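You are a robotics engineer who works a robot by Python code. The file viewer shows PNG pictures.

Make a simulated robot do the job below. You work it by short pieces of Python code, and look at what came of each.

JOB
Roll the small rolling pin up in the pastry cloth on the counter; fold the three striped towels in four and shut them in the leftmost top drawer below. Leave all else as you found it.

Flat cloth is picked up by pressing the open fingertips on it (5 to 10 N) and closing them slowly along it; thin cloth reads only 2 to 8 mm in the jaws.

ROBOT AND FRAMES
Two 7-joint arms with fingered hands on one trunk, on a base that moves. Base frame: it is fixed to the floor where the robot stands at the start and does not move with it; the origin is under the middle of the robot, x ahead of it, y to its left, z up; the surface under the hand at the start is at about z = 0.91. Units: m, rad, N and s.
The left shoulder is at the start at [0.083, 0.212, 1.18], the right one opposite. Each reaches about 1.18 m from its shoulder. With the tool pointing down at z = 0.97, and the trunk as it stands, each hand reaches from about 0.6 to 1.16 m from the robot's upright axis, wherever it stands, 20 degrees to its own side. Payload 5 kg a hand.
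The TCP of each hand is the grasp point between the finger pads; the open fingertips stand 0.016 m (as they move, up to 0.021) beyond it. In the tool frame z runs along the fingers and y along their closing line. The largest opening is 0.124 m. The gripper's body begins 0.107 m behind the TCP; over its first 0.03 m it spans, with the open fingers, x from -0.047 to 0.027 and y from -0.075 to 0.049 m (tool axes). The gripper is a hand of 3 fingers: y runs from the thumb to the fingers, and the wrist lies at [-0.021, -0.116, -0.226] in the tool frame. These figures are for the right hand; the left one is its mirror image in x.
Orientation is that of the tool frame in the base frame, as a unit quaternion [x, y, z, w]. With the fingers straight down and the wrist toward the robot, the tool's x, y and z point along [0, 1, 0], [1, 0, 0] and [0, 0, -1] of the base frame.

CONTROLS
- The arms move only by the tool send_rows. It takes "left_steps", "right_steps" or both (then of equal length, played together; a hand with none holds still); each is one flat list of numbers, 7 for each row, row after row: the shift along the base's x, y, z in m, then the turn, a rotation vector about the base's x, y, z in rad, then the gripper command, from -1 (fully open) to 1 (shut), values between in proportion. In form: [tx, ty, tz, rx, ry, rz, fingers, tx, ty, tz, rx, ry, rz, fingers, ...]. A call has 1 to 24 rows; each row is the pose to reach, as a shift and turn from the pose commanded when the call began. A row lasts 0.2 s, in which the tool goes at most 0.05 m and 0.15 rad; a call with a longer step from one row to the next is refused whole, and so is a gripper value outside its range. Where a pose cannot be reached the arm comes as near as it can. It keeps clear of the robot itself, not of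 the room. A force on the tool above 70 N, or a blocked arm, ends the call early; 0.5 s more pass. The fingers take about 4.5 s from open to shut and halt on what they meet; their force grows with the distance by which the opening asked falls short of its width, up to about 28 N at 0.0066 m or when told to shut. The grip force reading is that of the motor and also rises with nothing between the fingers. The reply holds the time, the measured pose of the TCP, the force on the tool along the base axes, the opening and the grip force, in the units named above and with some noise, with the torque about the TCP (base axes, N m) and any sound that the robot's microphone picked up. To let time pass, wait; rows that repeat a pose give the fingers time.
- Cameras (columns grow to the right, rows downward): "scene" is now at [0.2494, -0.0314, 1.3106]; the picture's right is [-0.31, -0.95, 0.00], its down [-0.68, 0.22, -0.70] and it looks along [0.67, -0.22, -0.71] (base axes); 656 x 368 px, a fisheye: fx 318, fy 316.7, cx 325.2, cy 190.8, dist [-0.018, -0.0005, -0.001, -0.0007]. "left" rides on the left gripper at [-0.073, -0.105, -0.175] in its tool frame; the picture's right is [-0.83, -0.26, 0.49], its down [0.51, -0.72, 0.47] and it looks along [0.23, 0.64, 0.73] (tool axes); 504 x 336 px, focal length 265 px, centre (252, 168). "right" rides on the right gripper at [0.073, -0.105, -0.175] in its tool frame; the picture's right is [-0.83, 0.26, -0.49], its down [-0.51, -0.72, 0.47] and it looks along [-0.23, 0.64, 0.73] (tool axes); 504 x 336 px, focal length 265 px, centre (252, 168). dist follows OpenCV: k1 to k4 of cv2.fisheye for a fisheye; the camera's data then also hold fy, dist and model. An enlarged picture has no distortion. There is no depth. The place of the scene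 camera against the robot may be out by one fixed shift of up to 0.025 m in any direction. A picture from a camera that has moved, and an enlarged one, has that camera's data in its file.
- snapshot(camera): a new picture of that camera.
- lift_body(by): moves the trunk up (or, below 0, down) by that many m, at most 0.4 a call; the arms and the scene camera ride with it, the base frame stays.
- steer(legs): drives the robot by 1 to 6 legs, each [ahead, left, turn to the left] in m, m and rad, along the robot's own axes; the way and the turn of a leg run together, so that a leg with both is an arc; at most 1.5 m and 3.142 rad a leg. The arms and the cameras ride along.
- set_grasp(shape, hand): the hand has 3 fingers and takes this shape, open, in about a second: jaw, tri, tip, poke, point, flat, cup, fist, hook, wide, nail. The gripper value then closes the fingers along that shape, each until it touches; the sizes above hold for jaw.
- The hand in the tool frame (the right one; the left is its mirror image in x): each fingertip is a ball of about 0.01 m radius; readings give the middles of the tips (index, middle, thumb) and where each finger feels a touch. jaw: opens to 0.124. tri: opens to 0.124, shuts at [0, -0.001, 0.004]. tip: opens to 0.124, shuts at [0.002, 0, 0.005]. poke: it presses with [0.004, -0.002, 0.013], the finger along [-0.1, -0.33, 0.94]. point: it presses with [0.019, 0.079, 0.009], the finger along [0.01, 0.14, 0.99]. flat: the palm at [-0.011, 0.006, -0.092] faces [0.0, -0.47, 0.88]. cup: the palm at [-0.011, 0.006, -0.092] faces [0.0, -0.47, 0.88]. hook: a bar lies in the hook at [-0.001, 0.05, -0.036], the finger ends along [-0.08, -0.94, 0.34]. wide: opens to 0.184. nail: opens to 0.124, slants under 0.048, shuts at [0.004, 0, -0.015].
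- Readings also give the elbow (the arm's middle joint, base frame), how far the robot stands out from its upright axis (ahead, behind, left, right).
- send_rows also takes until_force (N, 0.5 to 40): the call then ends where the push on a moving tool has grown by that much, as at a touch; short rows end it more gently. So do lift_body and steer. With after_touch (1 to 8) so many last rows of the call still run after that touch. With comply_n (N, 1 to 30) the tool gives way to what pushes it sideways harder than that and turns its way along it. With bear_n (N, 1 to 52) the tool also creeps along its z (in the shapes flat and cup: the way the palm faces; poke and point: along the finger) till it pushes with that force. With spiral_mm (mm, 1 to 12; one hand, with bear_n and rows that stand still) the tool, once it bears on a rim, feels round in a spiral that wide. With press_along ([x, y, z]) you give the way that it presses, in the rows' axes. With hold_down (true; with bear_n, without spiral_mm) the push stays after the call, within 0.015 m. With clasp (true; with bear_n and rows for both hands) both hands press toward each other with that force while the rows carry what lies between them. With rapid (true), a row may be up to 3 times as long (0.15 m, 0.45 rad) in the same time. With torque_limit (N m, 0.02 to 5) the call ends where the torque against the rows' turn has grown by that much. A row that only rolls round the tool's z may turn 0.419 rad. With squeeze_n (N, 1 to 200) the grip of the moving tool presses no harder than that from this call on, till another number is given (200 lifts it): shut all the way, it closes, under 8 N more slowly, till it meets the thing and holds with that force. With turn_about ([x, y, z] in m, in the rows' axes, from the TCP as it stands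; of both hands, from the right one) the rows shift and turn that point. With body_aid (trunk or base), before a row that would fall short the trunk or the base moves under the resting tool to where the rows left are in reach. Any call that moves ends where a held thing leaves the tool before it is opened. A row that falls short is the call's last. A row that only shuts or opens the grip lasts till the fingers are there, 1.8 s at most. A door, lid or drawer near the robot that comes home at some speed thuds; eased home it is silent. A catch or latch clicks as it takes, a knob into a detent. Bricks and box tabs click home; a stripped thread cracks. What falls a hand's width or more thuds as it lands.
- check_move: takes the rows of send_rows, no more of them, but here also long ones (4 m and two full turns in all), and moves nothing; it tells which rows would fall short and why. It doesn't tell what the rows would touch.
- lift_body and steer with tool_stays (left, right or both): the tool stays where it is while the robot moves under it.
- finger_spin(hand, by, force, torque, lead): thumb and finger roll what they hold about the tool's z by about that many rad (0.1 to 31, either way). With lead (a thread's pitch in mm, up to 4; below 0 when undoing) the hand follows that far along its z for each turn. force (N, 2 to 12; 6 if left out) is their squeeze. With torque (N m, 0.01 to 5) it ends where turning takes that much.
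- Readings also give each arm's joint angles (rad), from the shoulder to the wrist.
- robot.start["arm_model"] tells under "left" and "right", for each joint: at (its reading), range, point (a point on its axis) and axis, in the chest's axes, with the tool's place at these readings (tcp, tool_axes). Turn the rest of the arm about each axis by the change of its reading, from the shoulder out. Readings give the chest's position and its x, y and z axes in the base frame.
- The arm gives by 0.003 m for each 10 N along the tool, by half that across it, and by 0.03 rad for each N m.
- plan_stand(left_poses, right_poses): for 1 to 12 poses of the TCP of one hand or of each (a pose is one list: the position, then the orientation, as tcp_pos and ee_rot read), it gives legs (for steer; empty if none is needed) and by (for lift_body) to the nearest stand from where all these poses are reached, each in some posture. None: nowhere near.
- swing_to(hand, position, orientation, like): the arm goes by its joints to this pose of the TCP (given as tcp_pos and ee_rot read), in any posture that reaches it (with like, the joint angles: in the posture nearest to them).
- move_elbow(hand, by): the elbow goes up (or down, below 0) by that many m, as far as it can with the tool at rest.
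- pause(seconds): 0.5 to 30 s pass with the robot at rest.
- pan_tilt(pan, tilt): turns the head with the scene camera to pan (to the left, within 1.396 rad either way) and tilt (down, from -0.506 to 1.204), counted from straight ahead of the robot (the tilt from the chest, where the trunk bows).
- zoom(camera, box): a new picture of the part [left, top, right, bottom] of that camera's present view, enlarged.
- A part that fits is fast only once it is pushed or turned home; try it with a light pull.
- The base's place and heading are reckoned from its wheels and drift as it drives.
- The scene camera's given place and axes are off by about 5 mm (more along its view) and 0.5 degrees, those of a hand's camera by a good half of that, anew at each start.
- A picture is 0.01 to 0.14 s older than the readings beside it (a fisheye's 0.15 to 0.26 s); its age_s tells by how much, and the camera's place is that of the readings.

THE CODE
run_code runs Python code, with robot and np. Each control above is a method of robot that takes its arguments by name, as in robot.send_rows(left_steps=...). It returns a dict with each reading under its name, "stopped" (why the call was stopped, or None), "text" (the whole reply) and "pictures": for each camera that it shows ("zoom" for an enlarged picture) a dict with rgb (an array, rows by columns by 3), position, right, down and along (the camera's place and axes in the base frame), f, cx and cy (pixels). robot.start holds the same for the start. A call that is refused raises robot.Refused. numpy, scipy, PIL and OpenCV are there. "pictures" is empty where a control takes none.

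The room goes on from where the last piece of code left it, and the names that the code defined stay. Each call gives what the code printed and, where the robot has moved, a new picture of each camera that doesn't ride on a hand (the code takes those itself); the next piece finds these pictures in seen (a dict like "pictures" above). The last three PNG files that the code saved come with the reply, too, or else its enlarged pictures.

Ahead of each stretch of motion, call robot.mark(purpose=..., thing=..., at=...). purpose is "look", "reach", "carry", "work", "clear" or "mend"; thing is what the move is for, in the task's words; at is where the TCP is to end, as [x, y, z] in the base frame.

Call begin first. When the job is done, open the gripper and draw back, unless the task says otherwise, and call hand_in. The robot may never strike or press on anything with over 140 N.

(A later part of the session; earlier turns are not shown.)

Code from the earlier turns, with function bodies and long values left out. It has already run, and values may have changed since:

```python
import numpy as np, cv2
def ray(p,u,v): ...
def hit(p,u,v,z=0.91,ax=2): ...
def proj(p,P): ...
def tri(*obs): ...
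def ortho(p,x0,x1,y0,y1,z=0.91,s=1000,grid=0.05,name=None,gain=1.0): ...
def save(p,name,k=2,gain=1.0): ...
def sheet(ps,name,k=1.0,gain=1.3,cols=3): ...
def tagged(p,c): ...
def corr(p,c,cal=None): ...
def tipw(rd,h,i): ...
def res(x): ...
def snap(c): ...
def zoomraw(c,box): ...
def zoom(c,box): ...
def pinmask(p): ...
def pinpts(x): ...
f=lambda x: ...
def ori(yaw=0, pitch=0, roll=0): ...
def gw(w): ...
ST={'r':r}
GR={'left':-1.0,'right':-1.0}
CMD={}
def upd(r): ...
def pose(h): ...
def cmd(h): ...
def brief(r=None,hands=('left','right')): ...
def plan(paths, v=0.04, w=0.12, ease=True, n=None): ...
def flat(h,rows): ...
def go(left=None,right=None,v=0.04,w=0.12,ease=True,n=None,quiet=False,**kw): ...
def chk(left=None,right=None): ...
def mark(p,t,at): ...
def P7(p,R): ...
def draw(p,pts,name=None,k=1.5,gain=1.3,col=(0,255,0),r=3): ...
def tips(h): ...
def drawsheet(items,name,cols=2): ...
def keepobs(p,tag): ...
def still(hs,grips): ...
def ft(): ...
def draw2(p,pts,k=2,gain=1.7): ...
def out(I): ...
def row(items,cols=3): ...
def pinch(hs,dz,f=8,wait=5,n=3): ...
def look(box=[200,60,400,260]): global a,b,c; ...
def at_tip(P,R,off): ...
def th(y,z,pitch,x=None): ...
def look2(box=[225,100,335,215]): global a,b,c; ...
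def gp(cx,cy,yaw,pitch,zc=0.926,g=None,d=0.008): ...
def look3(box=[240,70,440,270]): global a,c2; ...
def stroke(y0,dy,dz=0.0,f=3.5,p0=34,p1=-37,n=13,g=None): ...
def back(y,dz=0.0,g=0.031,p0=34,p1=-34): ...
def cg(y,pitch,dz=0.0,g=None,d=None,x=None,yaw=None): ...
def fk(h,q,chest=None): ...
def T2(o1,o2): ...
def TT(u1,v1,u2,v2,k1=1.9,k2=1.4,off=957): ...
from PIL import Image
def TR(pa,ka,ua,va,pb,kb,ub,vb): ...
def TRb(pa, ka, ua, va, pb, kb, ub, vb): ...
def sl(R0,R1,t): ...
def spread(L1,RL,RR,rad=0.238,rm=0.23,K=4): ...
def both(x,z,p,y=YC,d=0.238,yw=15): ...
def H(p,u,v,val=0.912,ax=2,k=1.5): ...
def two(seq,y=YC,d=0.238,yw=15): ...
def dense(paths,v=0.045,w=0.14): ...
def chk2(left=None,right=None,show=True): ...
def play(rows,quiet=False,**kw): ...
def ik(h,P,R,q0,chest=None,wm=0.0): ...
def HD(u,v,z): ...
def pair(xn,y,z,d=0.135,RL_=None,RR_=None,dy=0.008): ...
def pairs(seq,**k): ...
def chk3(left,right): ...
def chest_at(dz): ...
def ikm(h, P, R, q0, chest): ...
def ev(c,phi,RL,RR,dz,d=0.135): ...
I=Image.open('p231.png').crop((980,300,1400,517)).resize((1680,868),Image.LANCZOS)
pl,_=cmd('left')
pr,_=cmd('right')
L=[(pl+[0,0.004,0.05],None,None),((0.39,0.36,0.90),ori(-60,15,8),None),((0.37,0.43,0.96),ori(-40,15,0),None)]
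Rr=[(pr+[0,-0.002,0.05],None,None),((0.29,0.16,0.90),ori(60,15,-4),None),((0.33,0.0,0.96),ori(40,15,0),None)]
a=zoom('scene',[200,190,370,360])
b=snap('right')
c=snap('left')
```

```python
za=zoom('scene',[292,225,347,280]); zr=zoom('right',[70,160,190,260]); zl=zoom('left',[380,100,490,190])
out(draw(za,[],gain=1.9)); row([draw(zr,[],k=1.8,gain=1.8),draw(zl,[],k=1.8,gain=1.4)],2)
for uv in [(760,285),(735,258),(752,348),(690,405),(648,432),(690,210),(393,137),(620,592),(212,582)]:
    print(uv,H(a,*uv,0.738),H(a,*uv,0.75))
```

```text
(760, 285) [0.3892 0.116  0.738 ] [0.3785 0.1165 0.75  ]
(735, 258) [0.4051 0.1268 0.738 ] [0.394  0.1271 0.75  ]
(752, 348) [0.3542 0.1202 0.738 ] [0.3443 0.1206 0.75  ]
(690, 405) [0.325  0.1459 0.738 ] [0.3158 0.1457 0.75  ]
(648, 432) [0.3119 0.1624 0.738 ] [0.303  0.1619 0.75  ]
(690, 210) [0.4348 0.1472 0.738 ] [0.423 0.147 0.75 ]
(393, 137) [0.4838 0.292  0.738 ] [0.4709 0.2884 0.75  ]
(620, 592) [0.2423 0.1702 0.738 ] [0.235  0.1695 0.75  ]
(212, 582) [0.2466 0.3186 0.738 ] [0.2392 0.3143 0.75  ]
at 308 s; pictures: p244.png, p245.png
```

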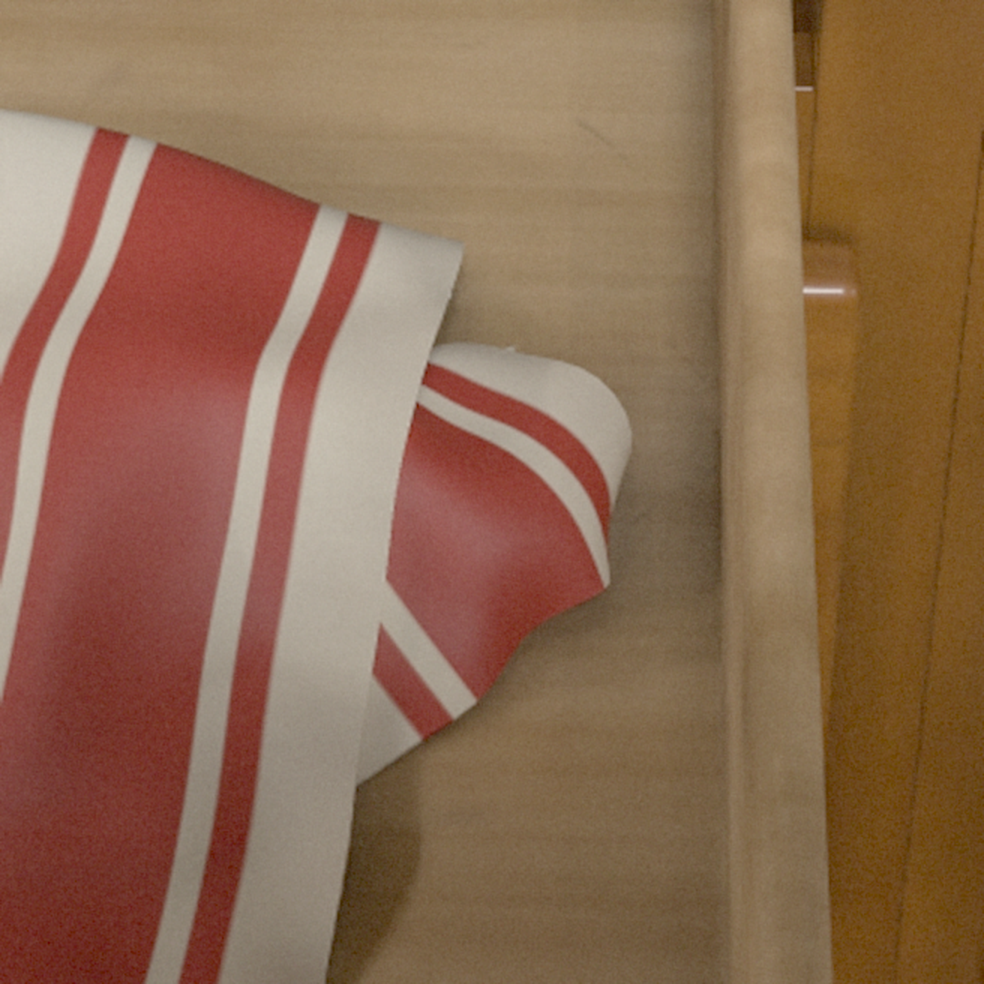

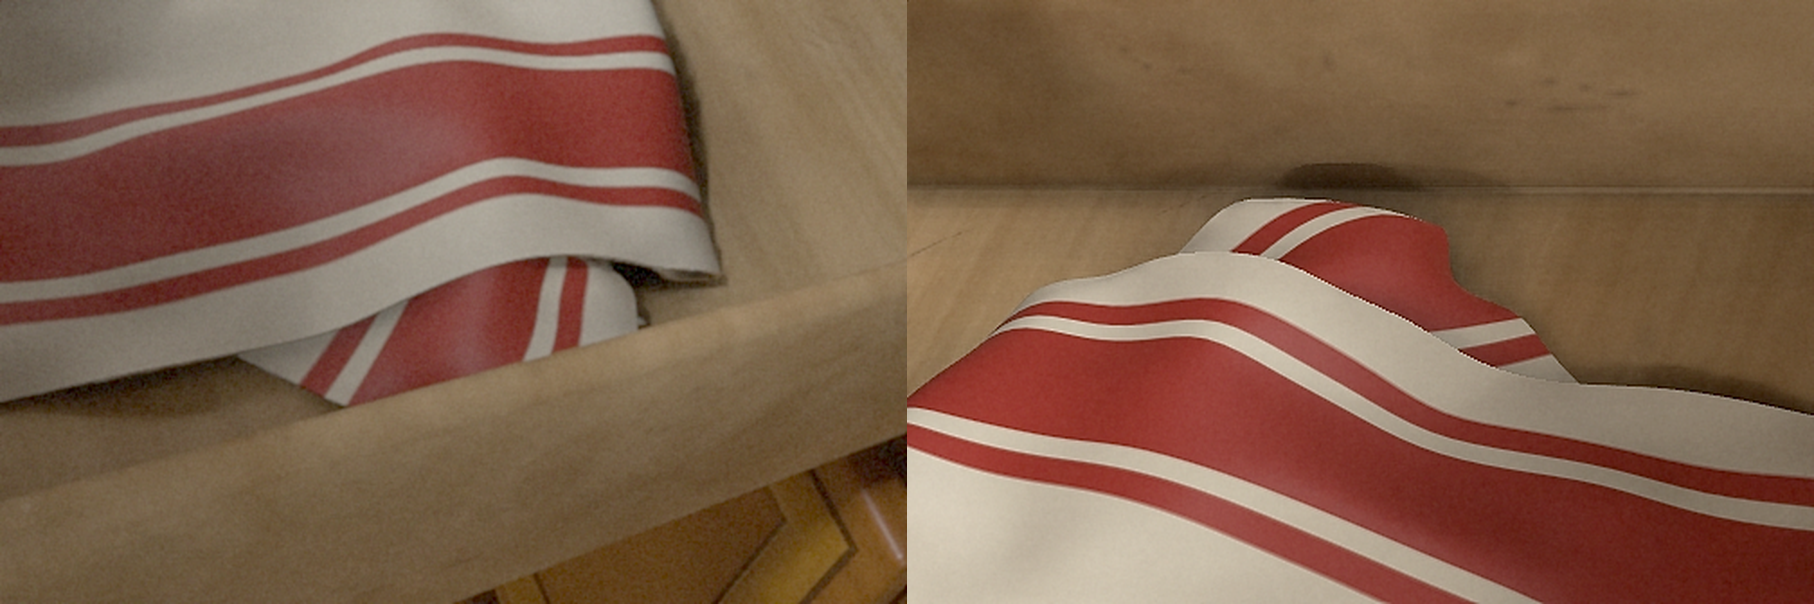

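```python
qL=np.array([-0.867,2.4,1.203,1.613,-1.0,0.5,2.4]); qR=np.array([-0.801,2.4,1.166,1.883,1.883,-0.639,-0.421])
print(chest_at(-0.067)[0], np.array(ST['r']['chest position'])-[-0.345,0.14,0])
for dz in (0.097,0.0,-0.067):
  for ah in (0.72,0.78,0.84):
    print(dz,ah,'pinch',ev((ah,0.03,0.93),0,ori(-82,1,12),ori(84,1,-10),dz,0.16),'| up',ev((ah,0.03,1.08),0,ori(-82,1,12),ori(84,1,-10),dz,0.16))
for dz in (-0.067,-0.14):
  for ah in (0.66,0.72,0.78):
    print(dz,ah,'drawer in',ev((ah,-0.02,0.89),0,ori(-82,1,12),ori(84,1,-10),dz,0.16),'| laid',ev((ah,0.10,0.767),0,ori(-82,1,12),ori(84,1,-10),dz,0.16))
```

```text
[0.0802 0.     1.1235] [0.0775 0.001  1.1228]
0.097 0.72 pinch l e0.000 m0.00 j2 elz1.32 r e0.000 m0.03 j2 elz1.35 | up l e0.000 m0.05 j2 elz1.38 r e0.000 m0.11 j2 elz1.39
0.097 0.78 pinch l e0.018 m0.00 j1 elz1.27 r e0.000 m0.00 j2 elz1.33 | up l e0.003 m0.00 j2 elz1.29 r e0.000 m0.06 j2 elz1.38
0.097 0.84 pinch l e0.056 m0.00 j1 elz1.27 r e0.006 m0.00 j2 elz1.27 | up l e0.040 m0.00 j2 elz1.29 r e0.000 m0.00 j2 elz1.37
0.0 0.72 pinch l e0.000 m0.09 j2 elz1.24 r e0.000 m0.13 j2 elz1.24 | up l e0.000 m0.09 j2 elz1.26 r e0.000 m0.15 j2 elz1.28
0.0 0.78 pinch l e0.000 m0.00 j2 elz1.23 r e0.000 m0.08 j2 elz1.24 | up l e0.000 m0.01 j2 elz1.26 r e0.000 m0.10 j2 elz1.27
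0.0 0.84 pinch l e0.028 m0.00 j2 elz1.16 r e0.000 m0.02 j2 elz1.23 | up l e0.033 m0.00 j2 elz1.24 r e0.000 m0.03 j2 elz1.27
-0.067 0.72 pinch l e0.000 m0.12 j2 elz1.16 r e0.000 m0.16 j2 elz1.16 | up l e0.000 m0.09 j2 elz1.23 r e0.000 m0.14 j2 elz1.25
-0.067 0.78 pinch l e0.000 m0.04 j2 elz1.16 r e0.000 m0.12 j2 elz1.16 | up l e0.000 m0.01 j2 elz1.22 r e0.000 m0.09 j2 elz1.24
-0.067 0.84 pinch l e0.020 m0.00 j2 elz1.13 r e0.000 m0.06 j2 elz1.16 | up l e0.033 m0.00 j2 elz1.21 r e0.000 m0.03 j2 elz1.23
-0.067 0.66 drawer in l e0.000 m0.10 j2 elz1.15 r e0.000 m0.25 j4 elz1.15 | laid l e0.000 m0.26 j2 elz1.14 r e0.000 m0.00 j2 elz1.10
-0.067 0.72 drawer in l e0.000 m0.04 j2 elz1.15 r e0.000 m0.27 j2 elz1.15 | laid l e0.000 m0.18 j2 elz1.13 r e0.000 m0.00 j2 elz1.07
-0.067 0.78 drawer in l e0.013 m0.00 j2 elz1.11 r e0.000 m0.21 j2 elz1.15 | laid l e0.000 m0.10 j2 elz1.12 r e0.010 m0.00 j2 elz1.02
-0.14 0.66 drawer in l e0.000 m0.10 j2 elz1.15 r e0.000 m0.23 j4 elz1.12 | laid l e0.000 m0.33 j2 elz1.06 r e0.000 m0.03 j2 elz1.04
-0.14 0.72 drawer in l e0.000 m0.06 j2 elz1.10 r e0.000 m0.28 j2 elz1.11 | laid l e0.000 m0.25 j2 elz1.05 r e0.000 m0.02 j2 elz1.04
-0.14 0.78 drawer in l e0.007 m0.00 j2 elz1.08 r e0.000 m0.22 j2 elz1.10 | laid l e0.000 m0.16 j2 elz1.04 r e0.003 m0.00 j2 elz1.00
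at 308 s; pictures: none, as the robot has not moved
```

```python
RB=ori(80,0,4); g=gw(0.034)
Rr=[((0.30,0.13,0.92),ori(62,8,2),g),((0.258,0.20,0.85),RB,g),((0.255,0.203,0.81),RB,g)]
ok=chk2(right=Rr+[((0.24,0.21,0.74),RB,g)])
if ok:
    mark('mend','red striped towel: take its top corner to refold it',[0.245,0.205,0.755])
    r=go(right=Rr,v=0.035)
    a=zoom('scene',[230,230,350,350]); b=snap('right'); c=snap('left'); out(draw(a,[],gain=1.7)); out(draw(b,[],k=2.2,gain=1.9))
```

```text
9 rows: every row is in reach
t 310.1 stopped: None
  right [0.2559 0.2024 0.8084] ypr [79.7 -0.2  4. ] F [0.0, 0.1, 0.0] w 0.0334 ff 0.0 elb [0.153, -0.326, 1.1561]
   > right joints allow a turn about the tool's z of: [1.047, -0.524]
at 310 s; pictures: scene, p246.png, p247.png
```

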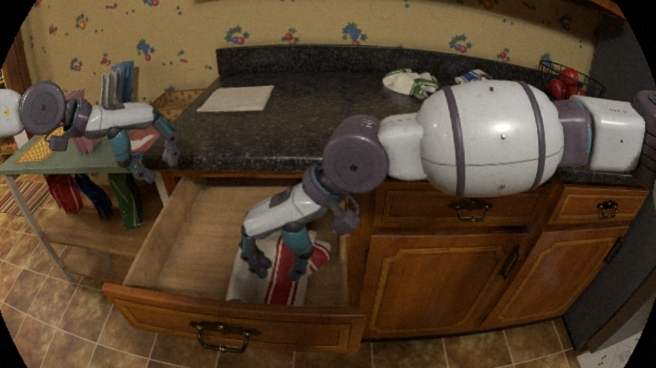

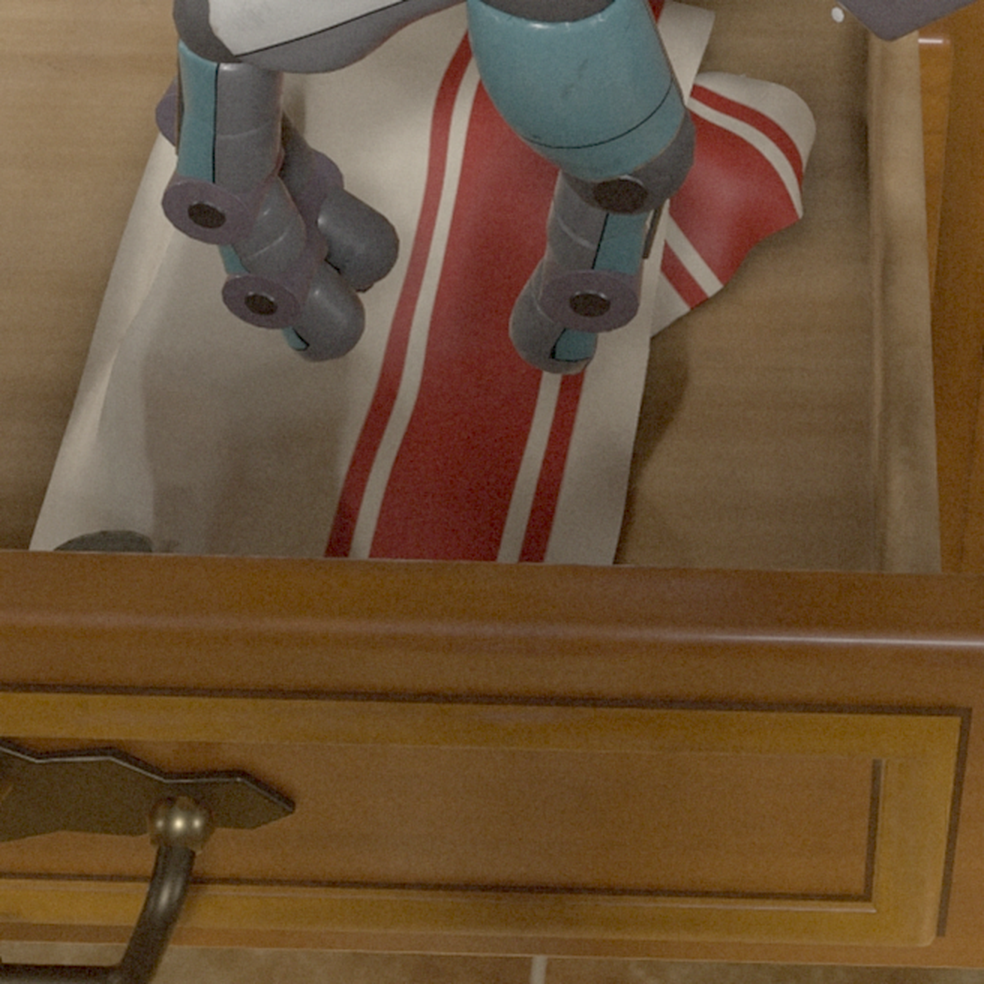

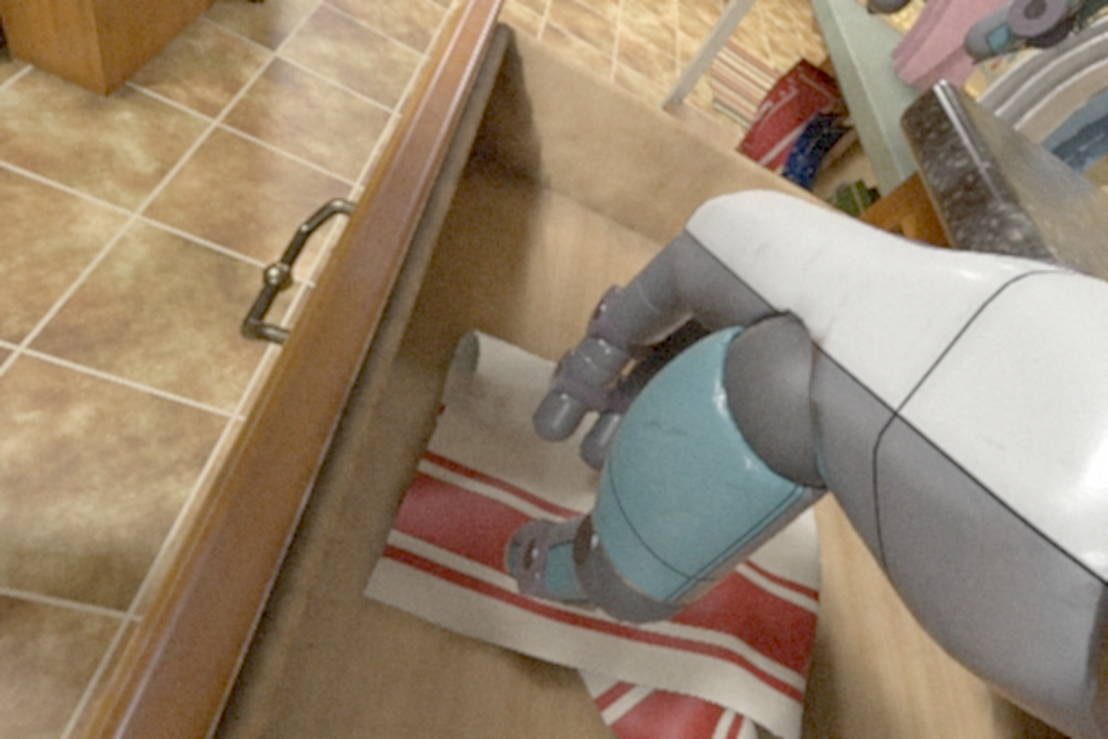

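```python
print('island corner',H(b,107,95,0.0,k=2.2),H(b,5,55,0.0,k=2.2),H(b,215,0,0.0,k=2.2))
print('stray hem',TR(a,1.5,692,308,b,2.2,605,722),TR(a,1.5,650,340,b,2.2,580,672),'far corner',TR(a,1.5,713,10,b,2.2,800,735))
for z in (0.73,0.74,0.75):
    print(z,'B',H(b,363,595,z,k=2.2),'hem',H(b,420,470,z,k=2.2),'edge',H(b,500,645,z,k=2.2),H(a,612,560,z),'wall foot',H(b,470,165,z,k=2.2),H(b,330,470,z,k=2.2))
print('wall top inner',H(b,510,35,0.825,k=2.2),H(b,395,330,0.825,k=2.2),H(b,215,735,0.835,k=2.2))
```

```text
island corner [-0.4662  1.1476  0.    ] [-0.636   1.1404  0.    ] [-0.4563  1.6062 -0.    ]
stray hem (array([0.333 , 0.1474, 0.7169]), array([0.0057, 0.0057])) (array([0.3073, 0.1602, 0.7374]), array([0.0039, 0.0039])) far corner (array([0.4183, 0.1472, 0.752 ]), array([0.0041, 0.0041]))
0.73 B [0.2072 0.17   0.73  ] hem [0.2165 0.2296 0.73  ] edge [0.2691 0.1623 0.73  ] [0.2476 0.1711 0.73  ] wall foot [0.1956 0.4579 0.73  ] [0.1782 0.2176 0.73  ]
0.74 B [0.206  0.1678 0.74  ] hem [0.215 0.225 0.74 ] edge [0.2655 0.1603 0.74  ] [0.2415 0.1705 0.74  ] wall foot [0.1949 0.4445 0.74  ] [0.1782 0.2135 0.74  ]
0.75 B [0.2048 0.1655 0.75  ] hem [0.2134 0.2204 0.75  ] edge [0.2619 0.1583 0.75  ] [0.2354 0.1698 0.75  ] wall foot [0.1942 0.4311 0.75  ] [0.1781 0.2094 0.75  ]
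wall top inner [0.1879 0.4534 0.825 ] [0.1818 0.2319 0.825 ] [0.1745 0.1144 0.835 ]
at 310 s; pictures: none, as the robot has not moved
```

```python
P=np.array([0.228,0.205,0.764])
r=go(right=[(P+[0.004,0,0.02],None,None),(P,None,None)],v=0.015)
if not r['bad'] and abs(r['right_force'][2])<3:
    r=pinch(['right'],0.009)
b=snap('right'); out(draw(b,[],k=2.2,gain=1.9)); ft()
```

```text
t 311.5 stopped: None
  right [0.2283 0.2048 0.7625] ypr [79.7 -0.3  4.1] F [0.1, 0.2, 0.0] w 0.0334 ff 0.0 elb [0.1571, -0.3231, 1.137]
   > right joints allow a turn about the tool's z of: [0.873, -0.524]
t 315.4 stopped: None
  right [0.2278 0.2052 0.7416] ypr [79.6 -0.1  3.9] F [-0.1, -0.7, 8.1] w 0.0 ff 28.0 elb [0.1601, -0.3191, 1.1269]
   > right joints allow a turn about the tool's z of: [0.873, -0.524]
left [[-0.0084, 0.0247, 0.005], [0.0161, 0.0242, 0.0047], [0.0001, -0.0263, 0.0033]]
right [[0.011, 0.0042, 0.005], [-0.0154, 0.0048, 0.0035], [-0.0006, -0.006, 0.0028]]
at 315 s; pictures: scene, p248.png
```

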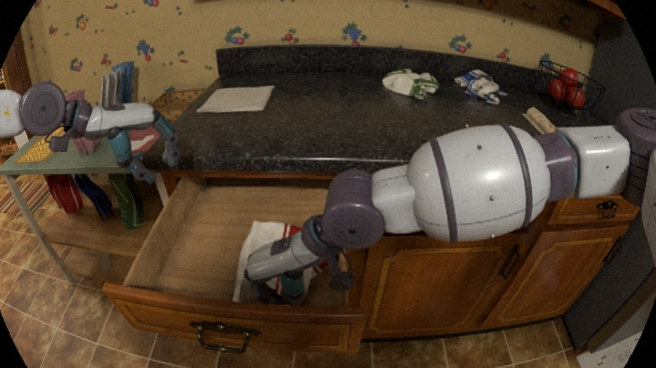

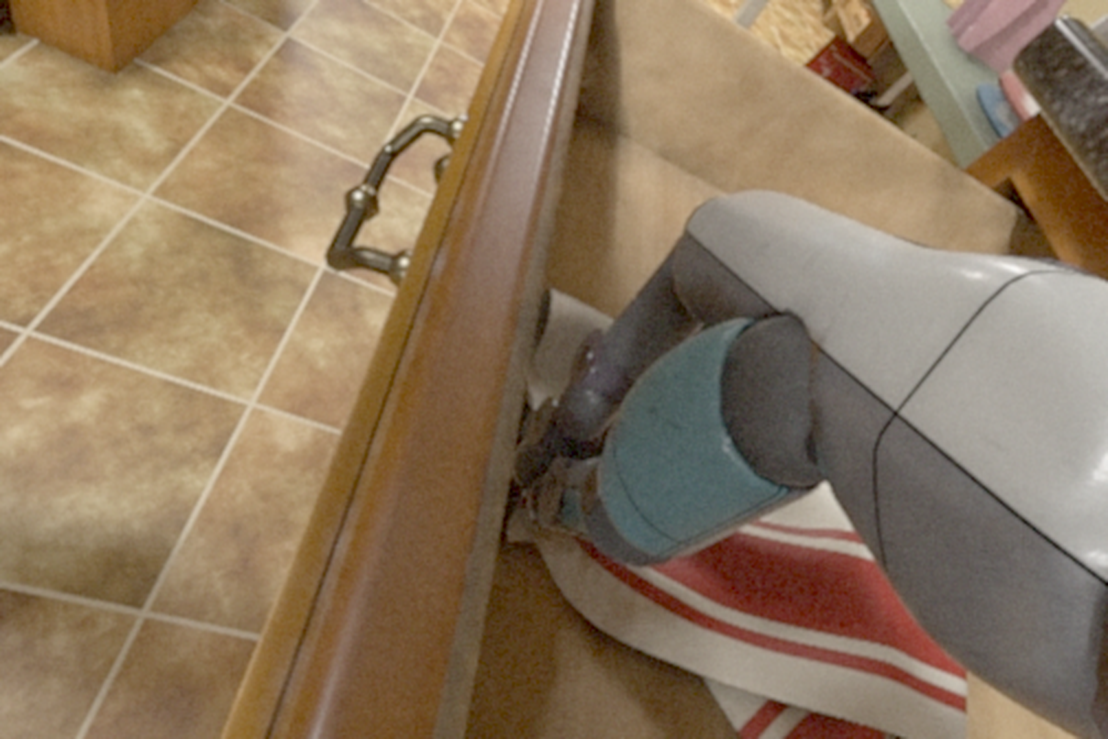

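```python
p,R=cmd('right')
Rr=[(p+[0.004,0,0.05],None,None),((0.27,0.195,0.90),ori(76,4,0),None),((0.32,0.16,1.10),ori(62,18,0),None),((0.35,0.13,1.31),ori(45,33,0),None)]
if chk2(right=Rr):
    mark('mend','red striped towel: lift it by the corner so it hangs open',[0.35,0.13,1.31])
    r=go(right=Rr,v=0.035)
a=zoom('scene',[200,0,460,300]); b=snap('right'); c=snap('left'); out(draw(a,[],gain=1.6)); row([draw(c,[],k=1.6,gain=1.5),draw(b,[],k=1.6,gain=1.4)],2)
```

```text
14 rows: every row is in reach
t 320.0 stopped: None
  right [0.3496 0.13   1.3065] ypr [45.4 32.9  0.1] F [-0.4, 0.2, 0.0] w 0.0 ff 3.1 elb [0.0101, -0.418, 1.315]
   > right joints allow a turn about the tool's z of: [1.571, -1.745]
at 320 s; pictures: scene, p249.png, p250.png
```

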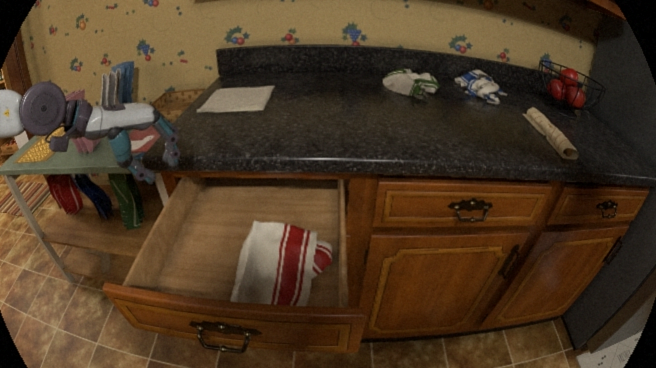

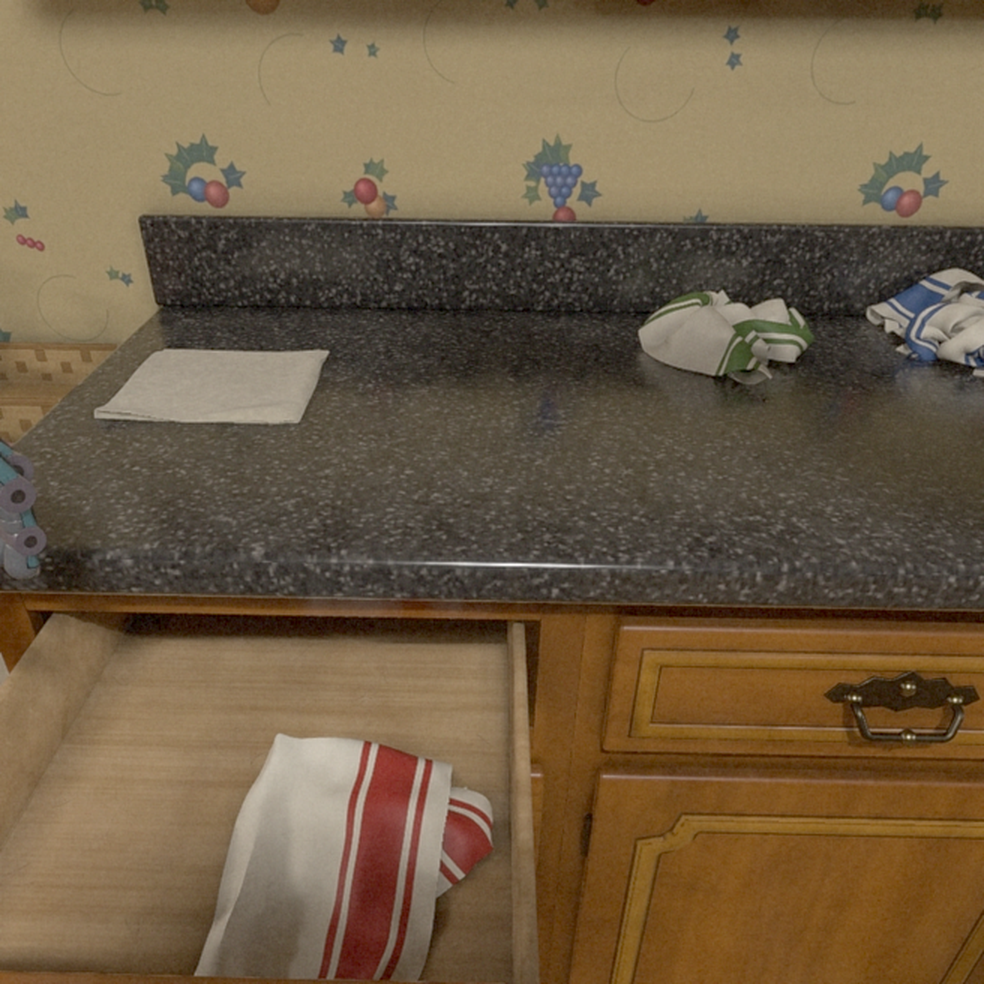

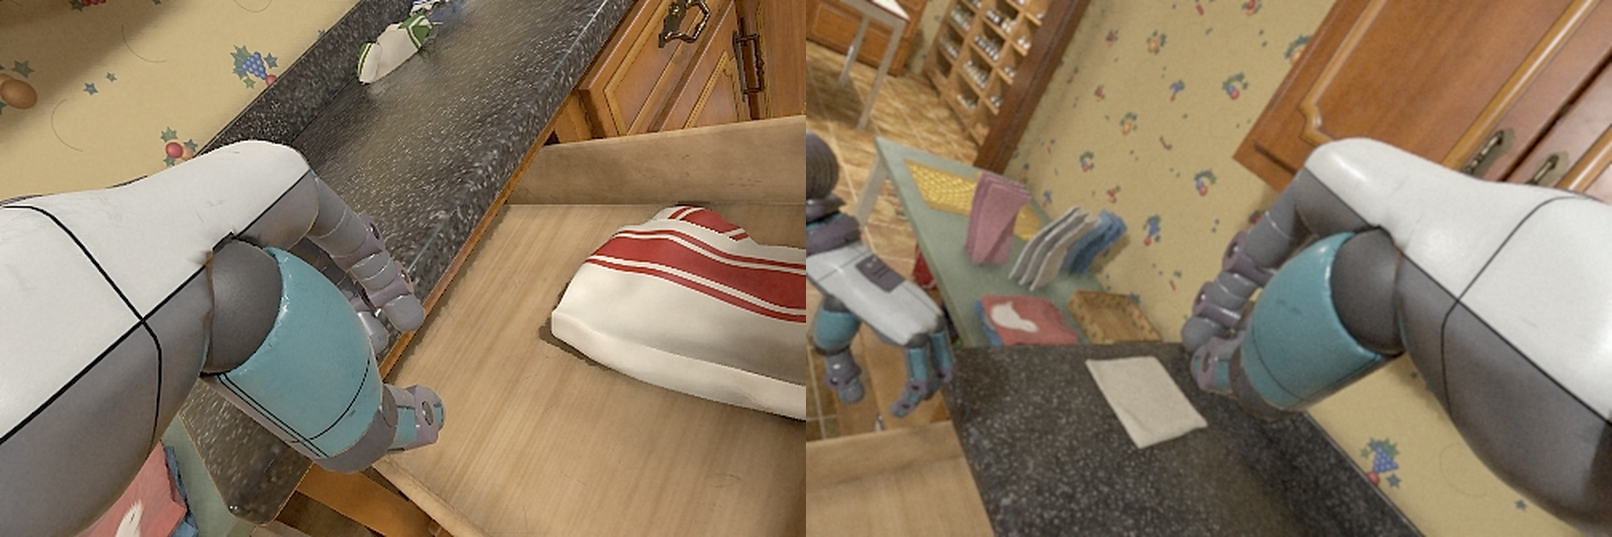

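```python
RB=ori(78,1,4); g=gw(0.052)
Rr=[((0.31,0.17,1.05),ori(66,14,1),g),((0.26,0.205,0.87),RB,g),((0.25,0.21,0.805),RB,g)]
if chk2(right=Rr+[((0.225,0.22,0.735),RB,g)]):
    mark('mend','red striped towel: pinch its top corner again',[0.228,0.215,0.745])
    r=go(right=Rr,v=0.042)
    a=zoom('scene',[230,230,350,350]); b=snap('right'); out(draw(a,[],gain=1.7)); out(draw(b,[],k=2.2,gain=1.9))
```

```text
14 rows: every row is in reach
t 323.4 stopped: None
  right [0.2497 0.2089 0.8013] ypr [78.   1.1  4.3] F [0.0, 0.2, 0.1] w 0.0492 ff 0.1 elb [0.1539, -0.325, 1.155]
   > right joints allow a turn about the tool's z of: [0.873, -0.524]
at 323 s; pictures: scene, p251.png, p252.png
```

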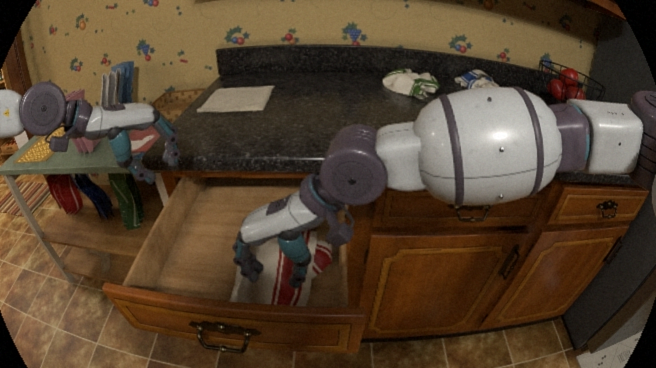

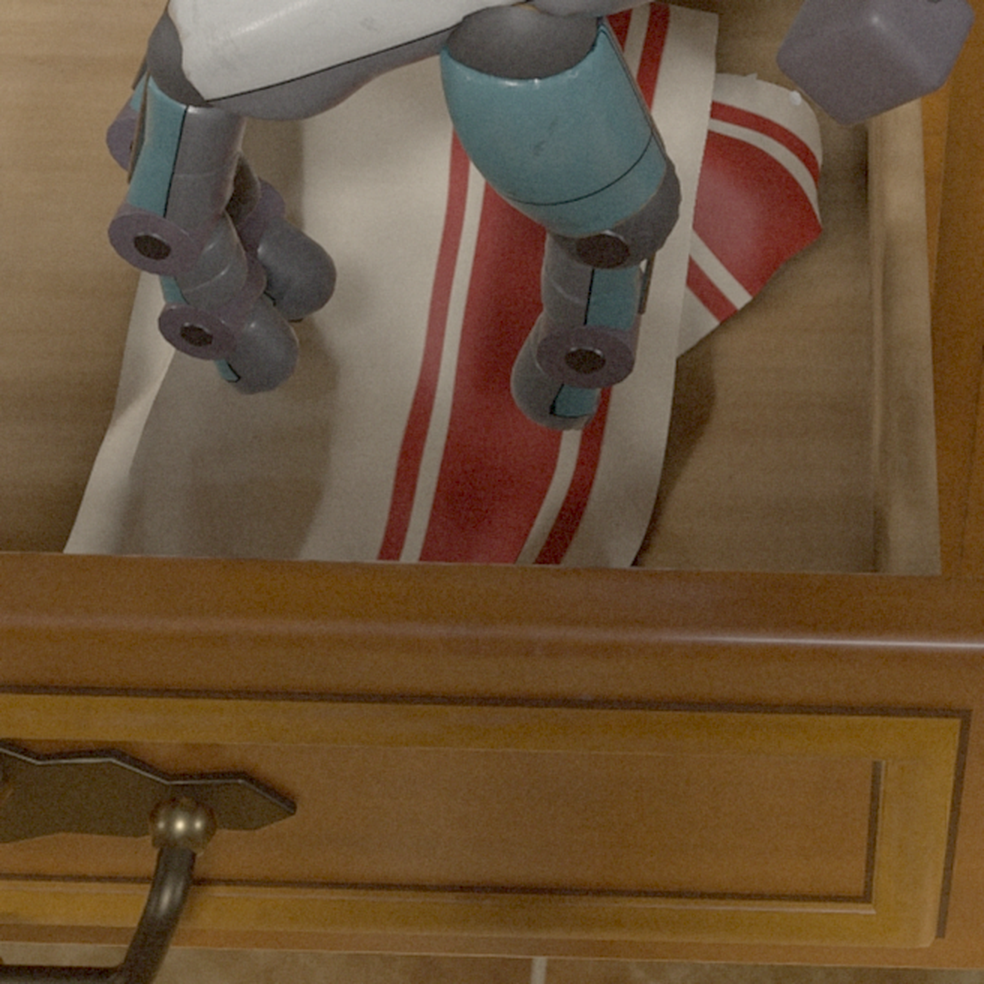

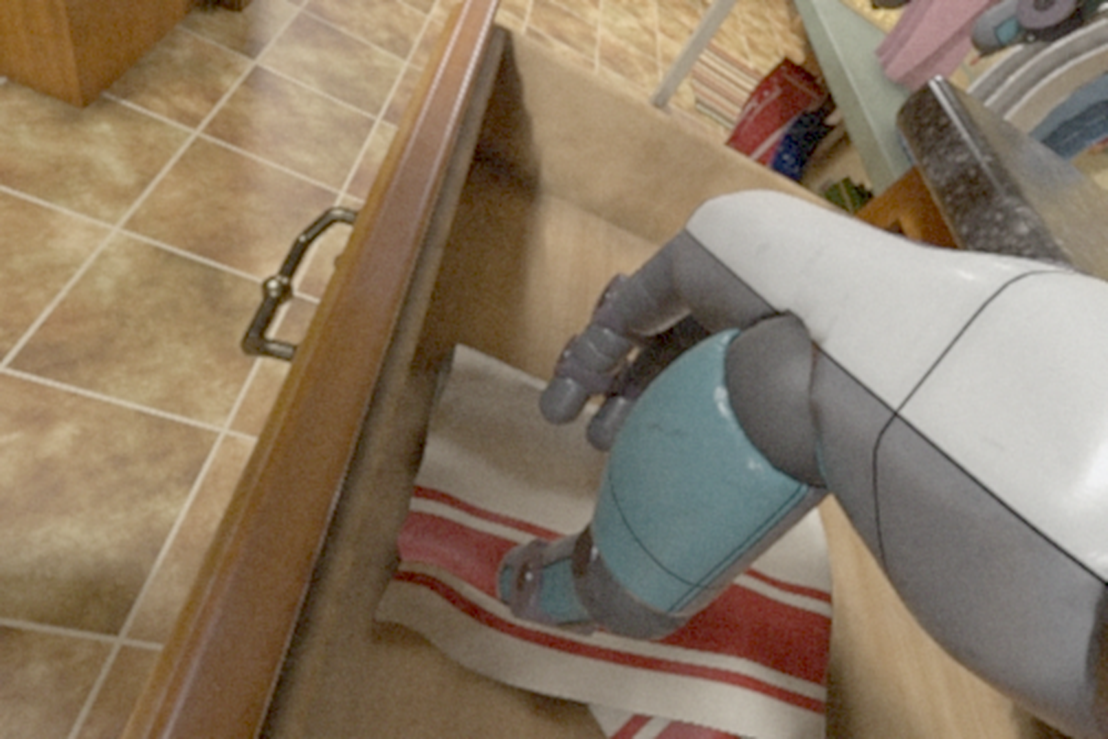

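```python
Bc=H(b,374,620,0.733,k=2.2); print(Bc,H(b,415,490,0.735,k=2.2),H(b,470,668,0.733,k=2.2))
thumb=np.array([Bc[0]+0.02,Bc[1]+0.008,0]); u=RB.apply([0,1,0]); P=thumb+u*0.036; P[2]=0.757; P[0]=max(P[0],0.232); print(P)
r=go(right=[(P+[0.003,0,0.02],None,None),(P,None,None)],v=0.015)
if not r['bad'] and abs(r['right_force'][2])<3:
    r=pinch(['right'],0.012,f=9)
    p,R=cmd('right')
    r=go(right=[(p+[0.003,0,0.04],None,None),(p+[0.02,0,0.10],None,None)],v=0.02)
a=zoom('scene',[230,210,350,330]); b=snap('right'); out(draw(a,[],gain=1.7)); out(draw(b,[],k=2.2,gain=1.9)); ft()
```

```text
[0.2054 0.1688 0.733 ] [0.2092 0.2235 0.735 ] [0.2465 0.1576 0.733 ]
[0.2329 0.212  0.757 ]
t 324.5 stopped: None
  right [0.232  0.2112 0.7524] ypr [78.   1.1  4.3] F [-0.2, 0.2, 0.3] w 0.0492 ff 0.0 elb [0.1599, -0.3169, 1.1358]
   > right joints allow a turn about the tool's z of: [0.873, -0.524]
t 329.4 stopped: None
  right [0.2319 0.2125 0.7416] ypr [78.   1.1  4.1] F [-1.6, -0.5, 9.0] w 0.0 ff 27.8 elb [0.162, -0.3141, 1.132]
   > right joints allow a turn about the tool's z of: [0.873, 0.0]
t 331.2 stopped: None
  right [0.2519 0.2121 0.8375] ypr [78.   0.9  4.1] F [0.1, 0.1, -0.4] w 0.0 ff 27.4 elb [0.151, -0.324, 1.181]
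   > right joints allow a turn about the tool's z of: [0.873, -0.524]
left [[-0.0084, 0.0247, 0.005], [0.0161, 0.0242, 0.0047], [0.0001, -0.0263, 0.0033]]
right [[0.0093, 0.0023, 0.0058], [-0.0156, 0.0022, 0.0037], [-0.0012, -0.0159, 0.0034]]
at 331 s; pictures: scene, p253.png, p254.png
```

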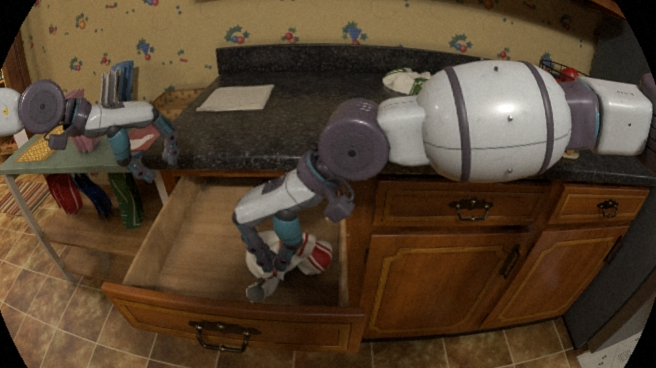

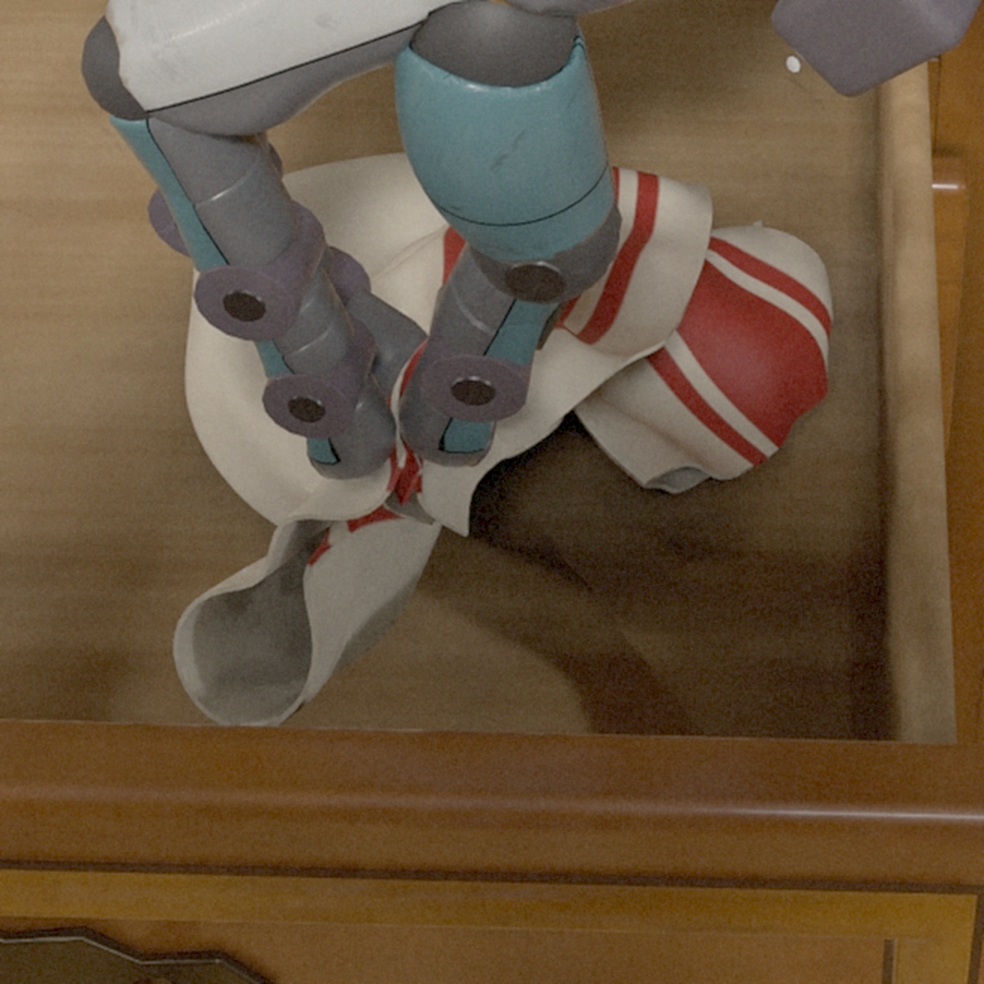

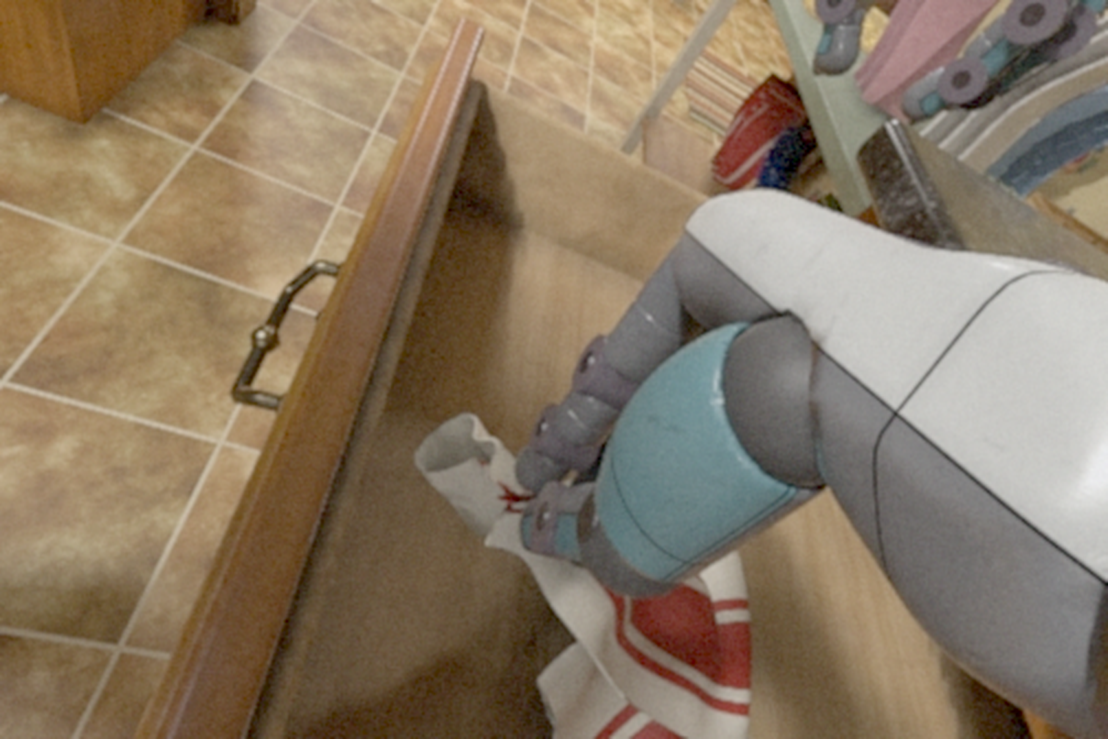

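```python
Rr=[((0.29,0.19,1.0),ori(72,8,0),None),((0.33,0.15,1.22),ori(58,24,0),None),((0.35,0.13,1.45),ori(45,40,0),None)]
if chk2(right=Rr):
    mark('mend','red striped towel: lift it so it hangs open',[0.35,0.13,1.45])
    r=go(right=Rr,v=0.04)
a=zoom('scene',[220,0,440,220]); b=snap('right'); c=snap('left'); out(draw(a,[],gain=1.6)); row([draw(c,[],k=1.6,gain=1.5),draw(b,[],k=1.6,gain=1.4)],2)
```

```text
14 rows: every row is in reach
t 335.5 stopped: None
  right [0.3499 0.1291 1.4459] ypr [45.3 39.9 -0.2] F [-0.1, 0.3, -0.1] w 0.0 ff 28.1 elb [-0.0031, -0.3968, 1.358]
   > right joints allow a turn about the tool's z of: [1.396, -1.396]
at 336 s; pictures: scene, p255.png, p256.png
```

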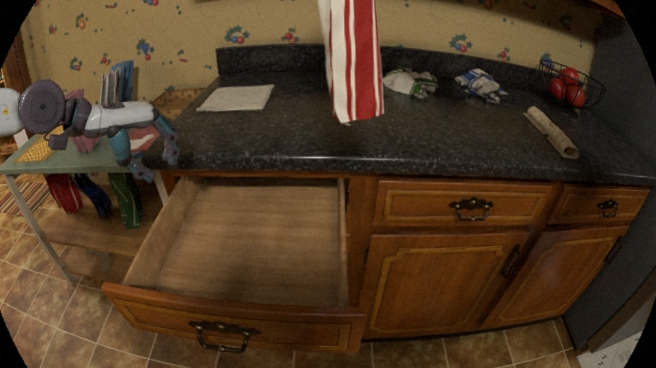

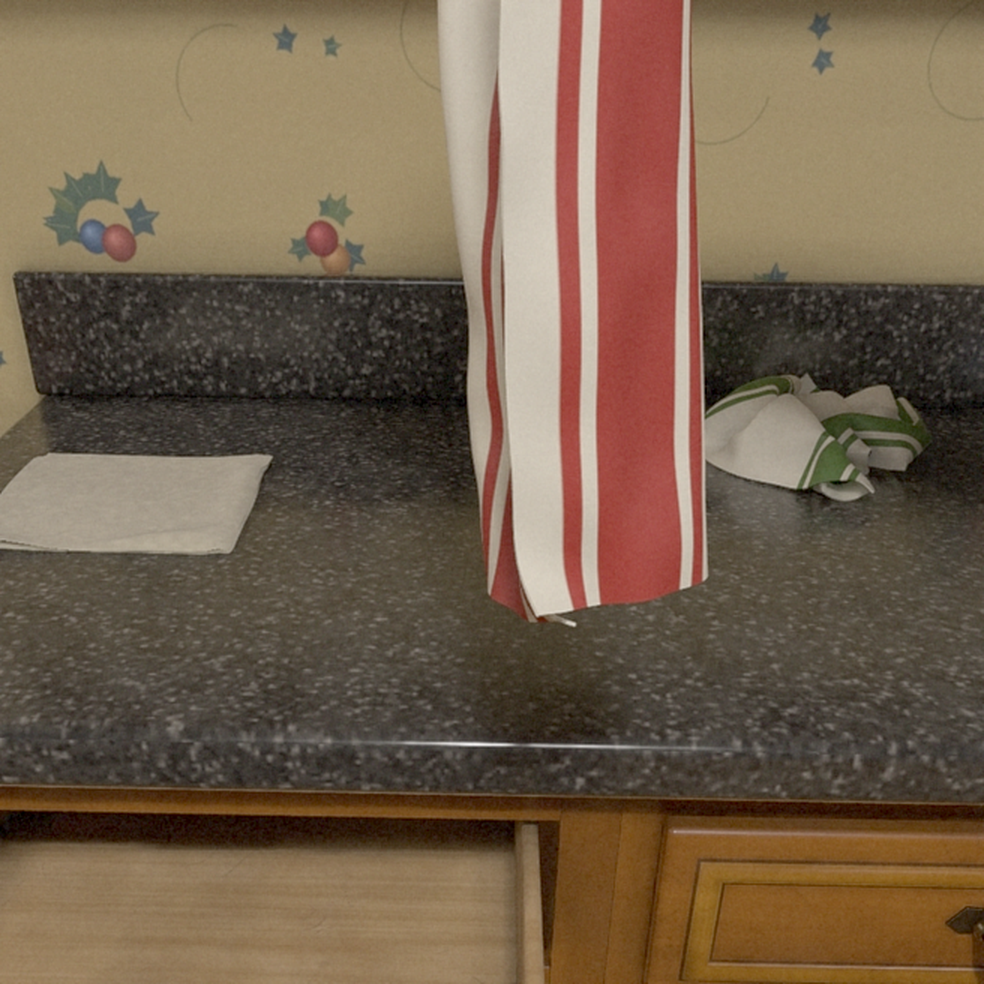

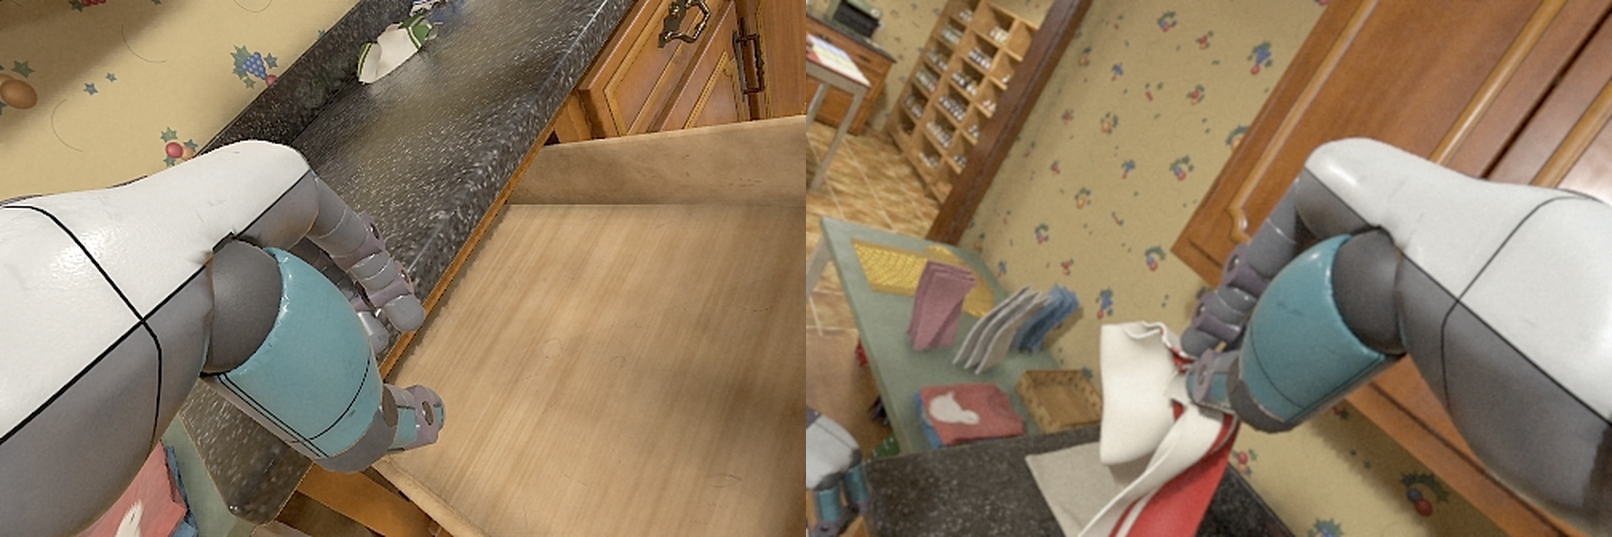

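```python
print([H(a,537,615,x,0) for x in (0.29,0.32,0.35)])
ch=chest_at(-0.067)
for P in [(0.93,0.13,0.93),(0.93,0.08,0.93),(0.93,0.18,0.93),(0.90,0.13,1.13)]:
    for R in (ori(-85,1,5),ori(-80,1,12)):
        q,e,m,j,el=ikm('left',np.array(P),R,qL,ch); print(P,round(e,3),round(m,2),j,np.round(el,2))
Rg=ori(0,0,-78); g=gw(0.036)
L=[((0.345,0.37,1.01),sl(cmd('left')[1],Rg,0.55),g),((0.32,0.245,1.05),Rg,g)]
if chk2(left=L+[((0.32,0.115,1.04),Rg,g)]):
    mark('mend','red striped towel: take a lower corner',[0.32,0.12,1.04])
    r=go(left=L,v=0.035)
    a=zoom('scene',[270,50,400,180]); c=snap('left'); out(draw(a,[],gain=1.6)); out(draw(c,[],k=2,gain=1.4))
```

```text
[array([0.29  , 0.11  , 1.0731]), array([0.32  , 0.1076, 1.0586]), array([0.35  , 0.1053, 1.0442])]
(0.93, 0.13, 0.93) 0.004 0.0 2 [0.52 0.44 1.13]
(0.93, 0.13, 0.93) 0.0 0.06 2 [0.5  0.47 1.15]
(0.93, 0.08, 0.93) 0.022 0.0 2 [0.52 0.44 1.13]
(0.93, 0.08, 0.93) 0.0 0.0 2 [0.52 0.44 1.14]
(0.93, 0.18, 0.93) 0.0 0.03 2 [0.51 0.46 1.15]
(0.93, 0.18, 0.93) 0.0 0.11 2 [0.49 0.49 1.15]
(0.9, 0.13, 1.13) 0.008 0.0 2 [0.5  0.44 1.23]
(0.9, 0.13, 1.13) 0.0 0.05 2 [0.49 0.46 1.24]
14 rows: every row is in reach
t 339.3 stopped: None
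  left [0.3209 0.2448 1.0486] ypr [  0.2  -0.  -77.7] F [-0.2, 0.2, -0.6] w 0.0346 ff 0.1 elb [-0.0821, 0.7999, 1.1459]
   > left joints allow a turn about the tool's z of: [0.175, -0.698]
at 339 s; pictures: scene, p257.png, p258.png
```

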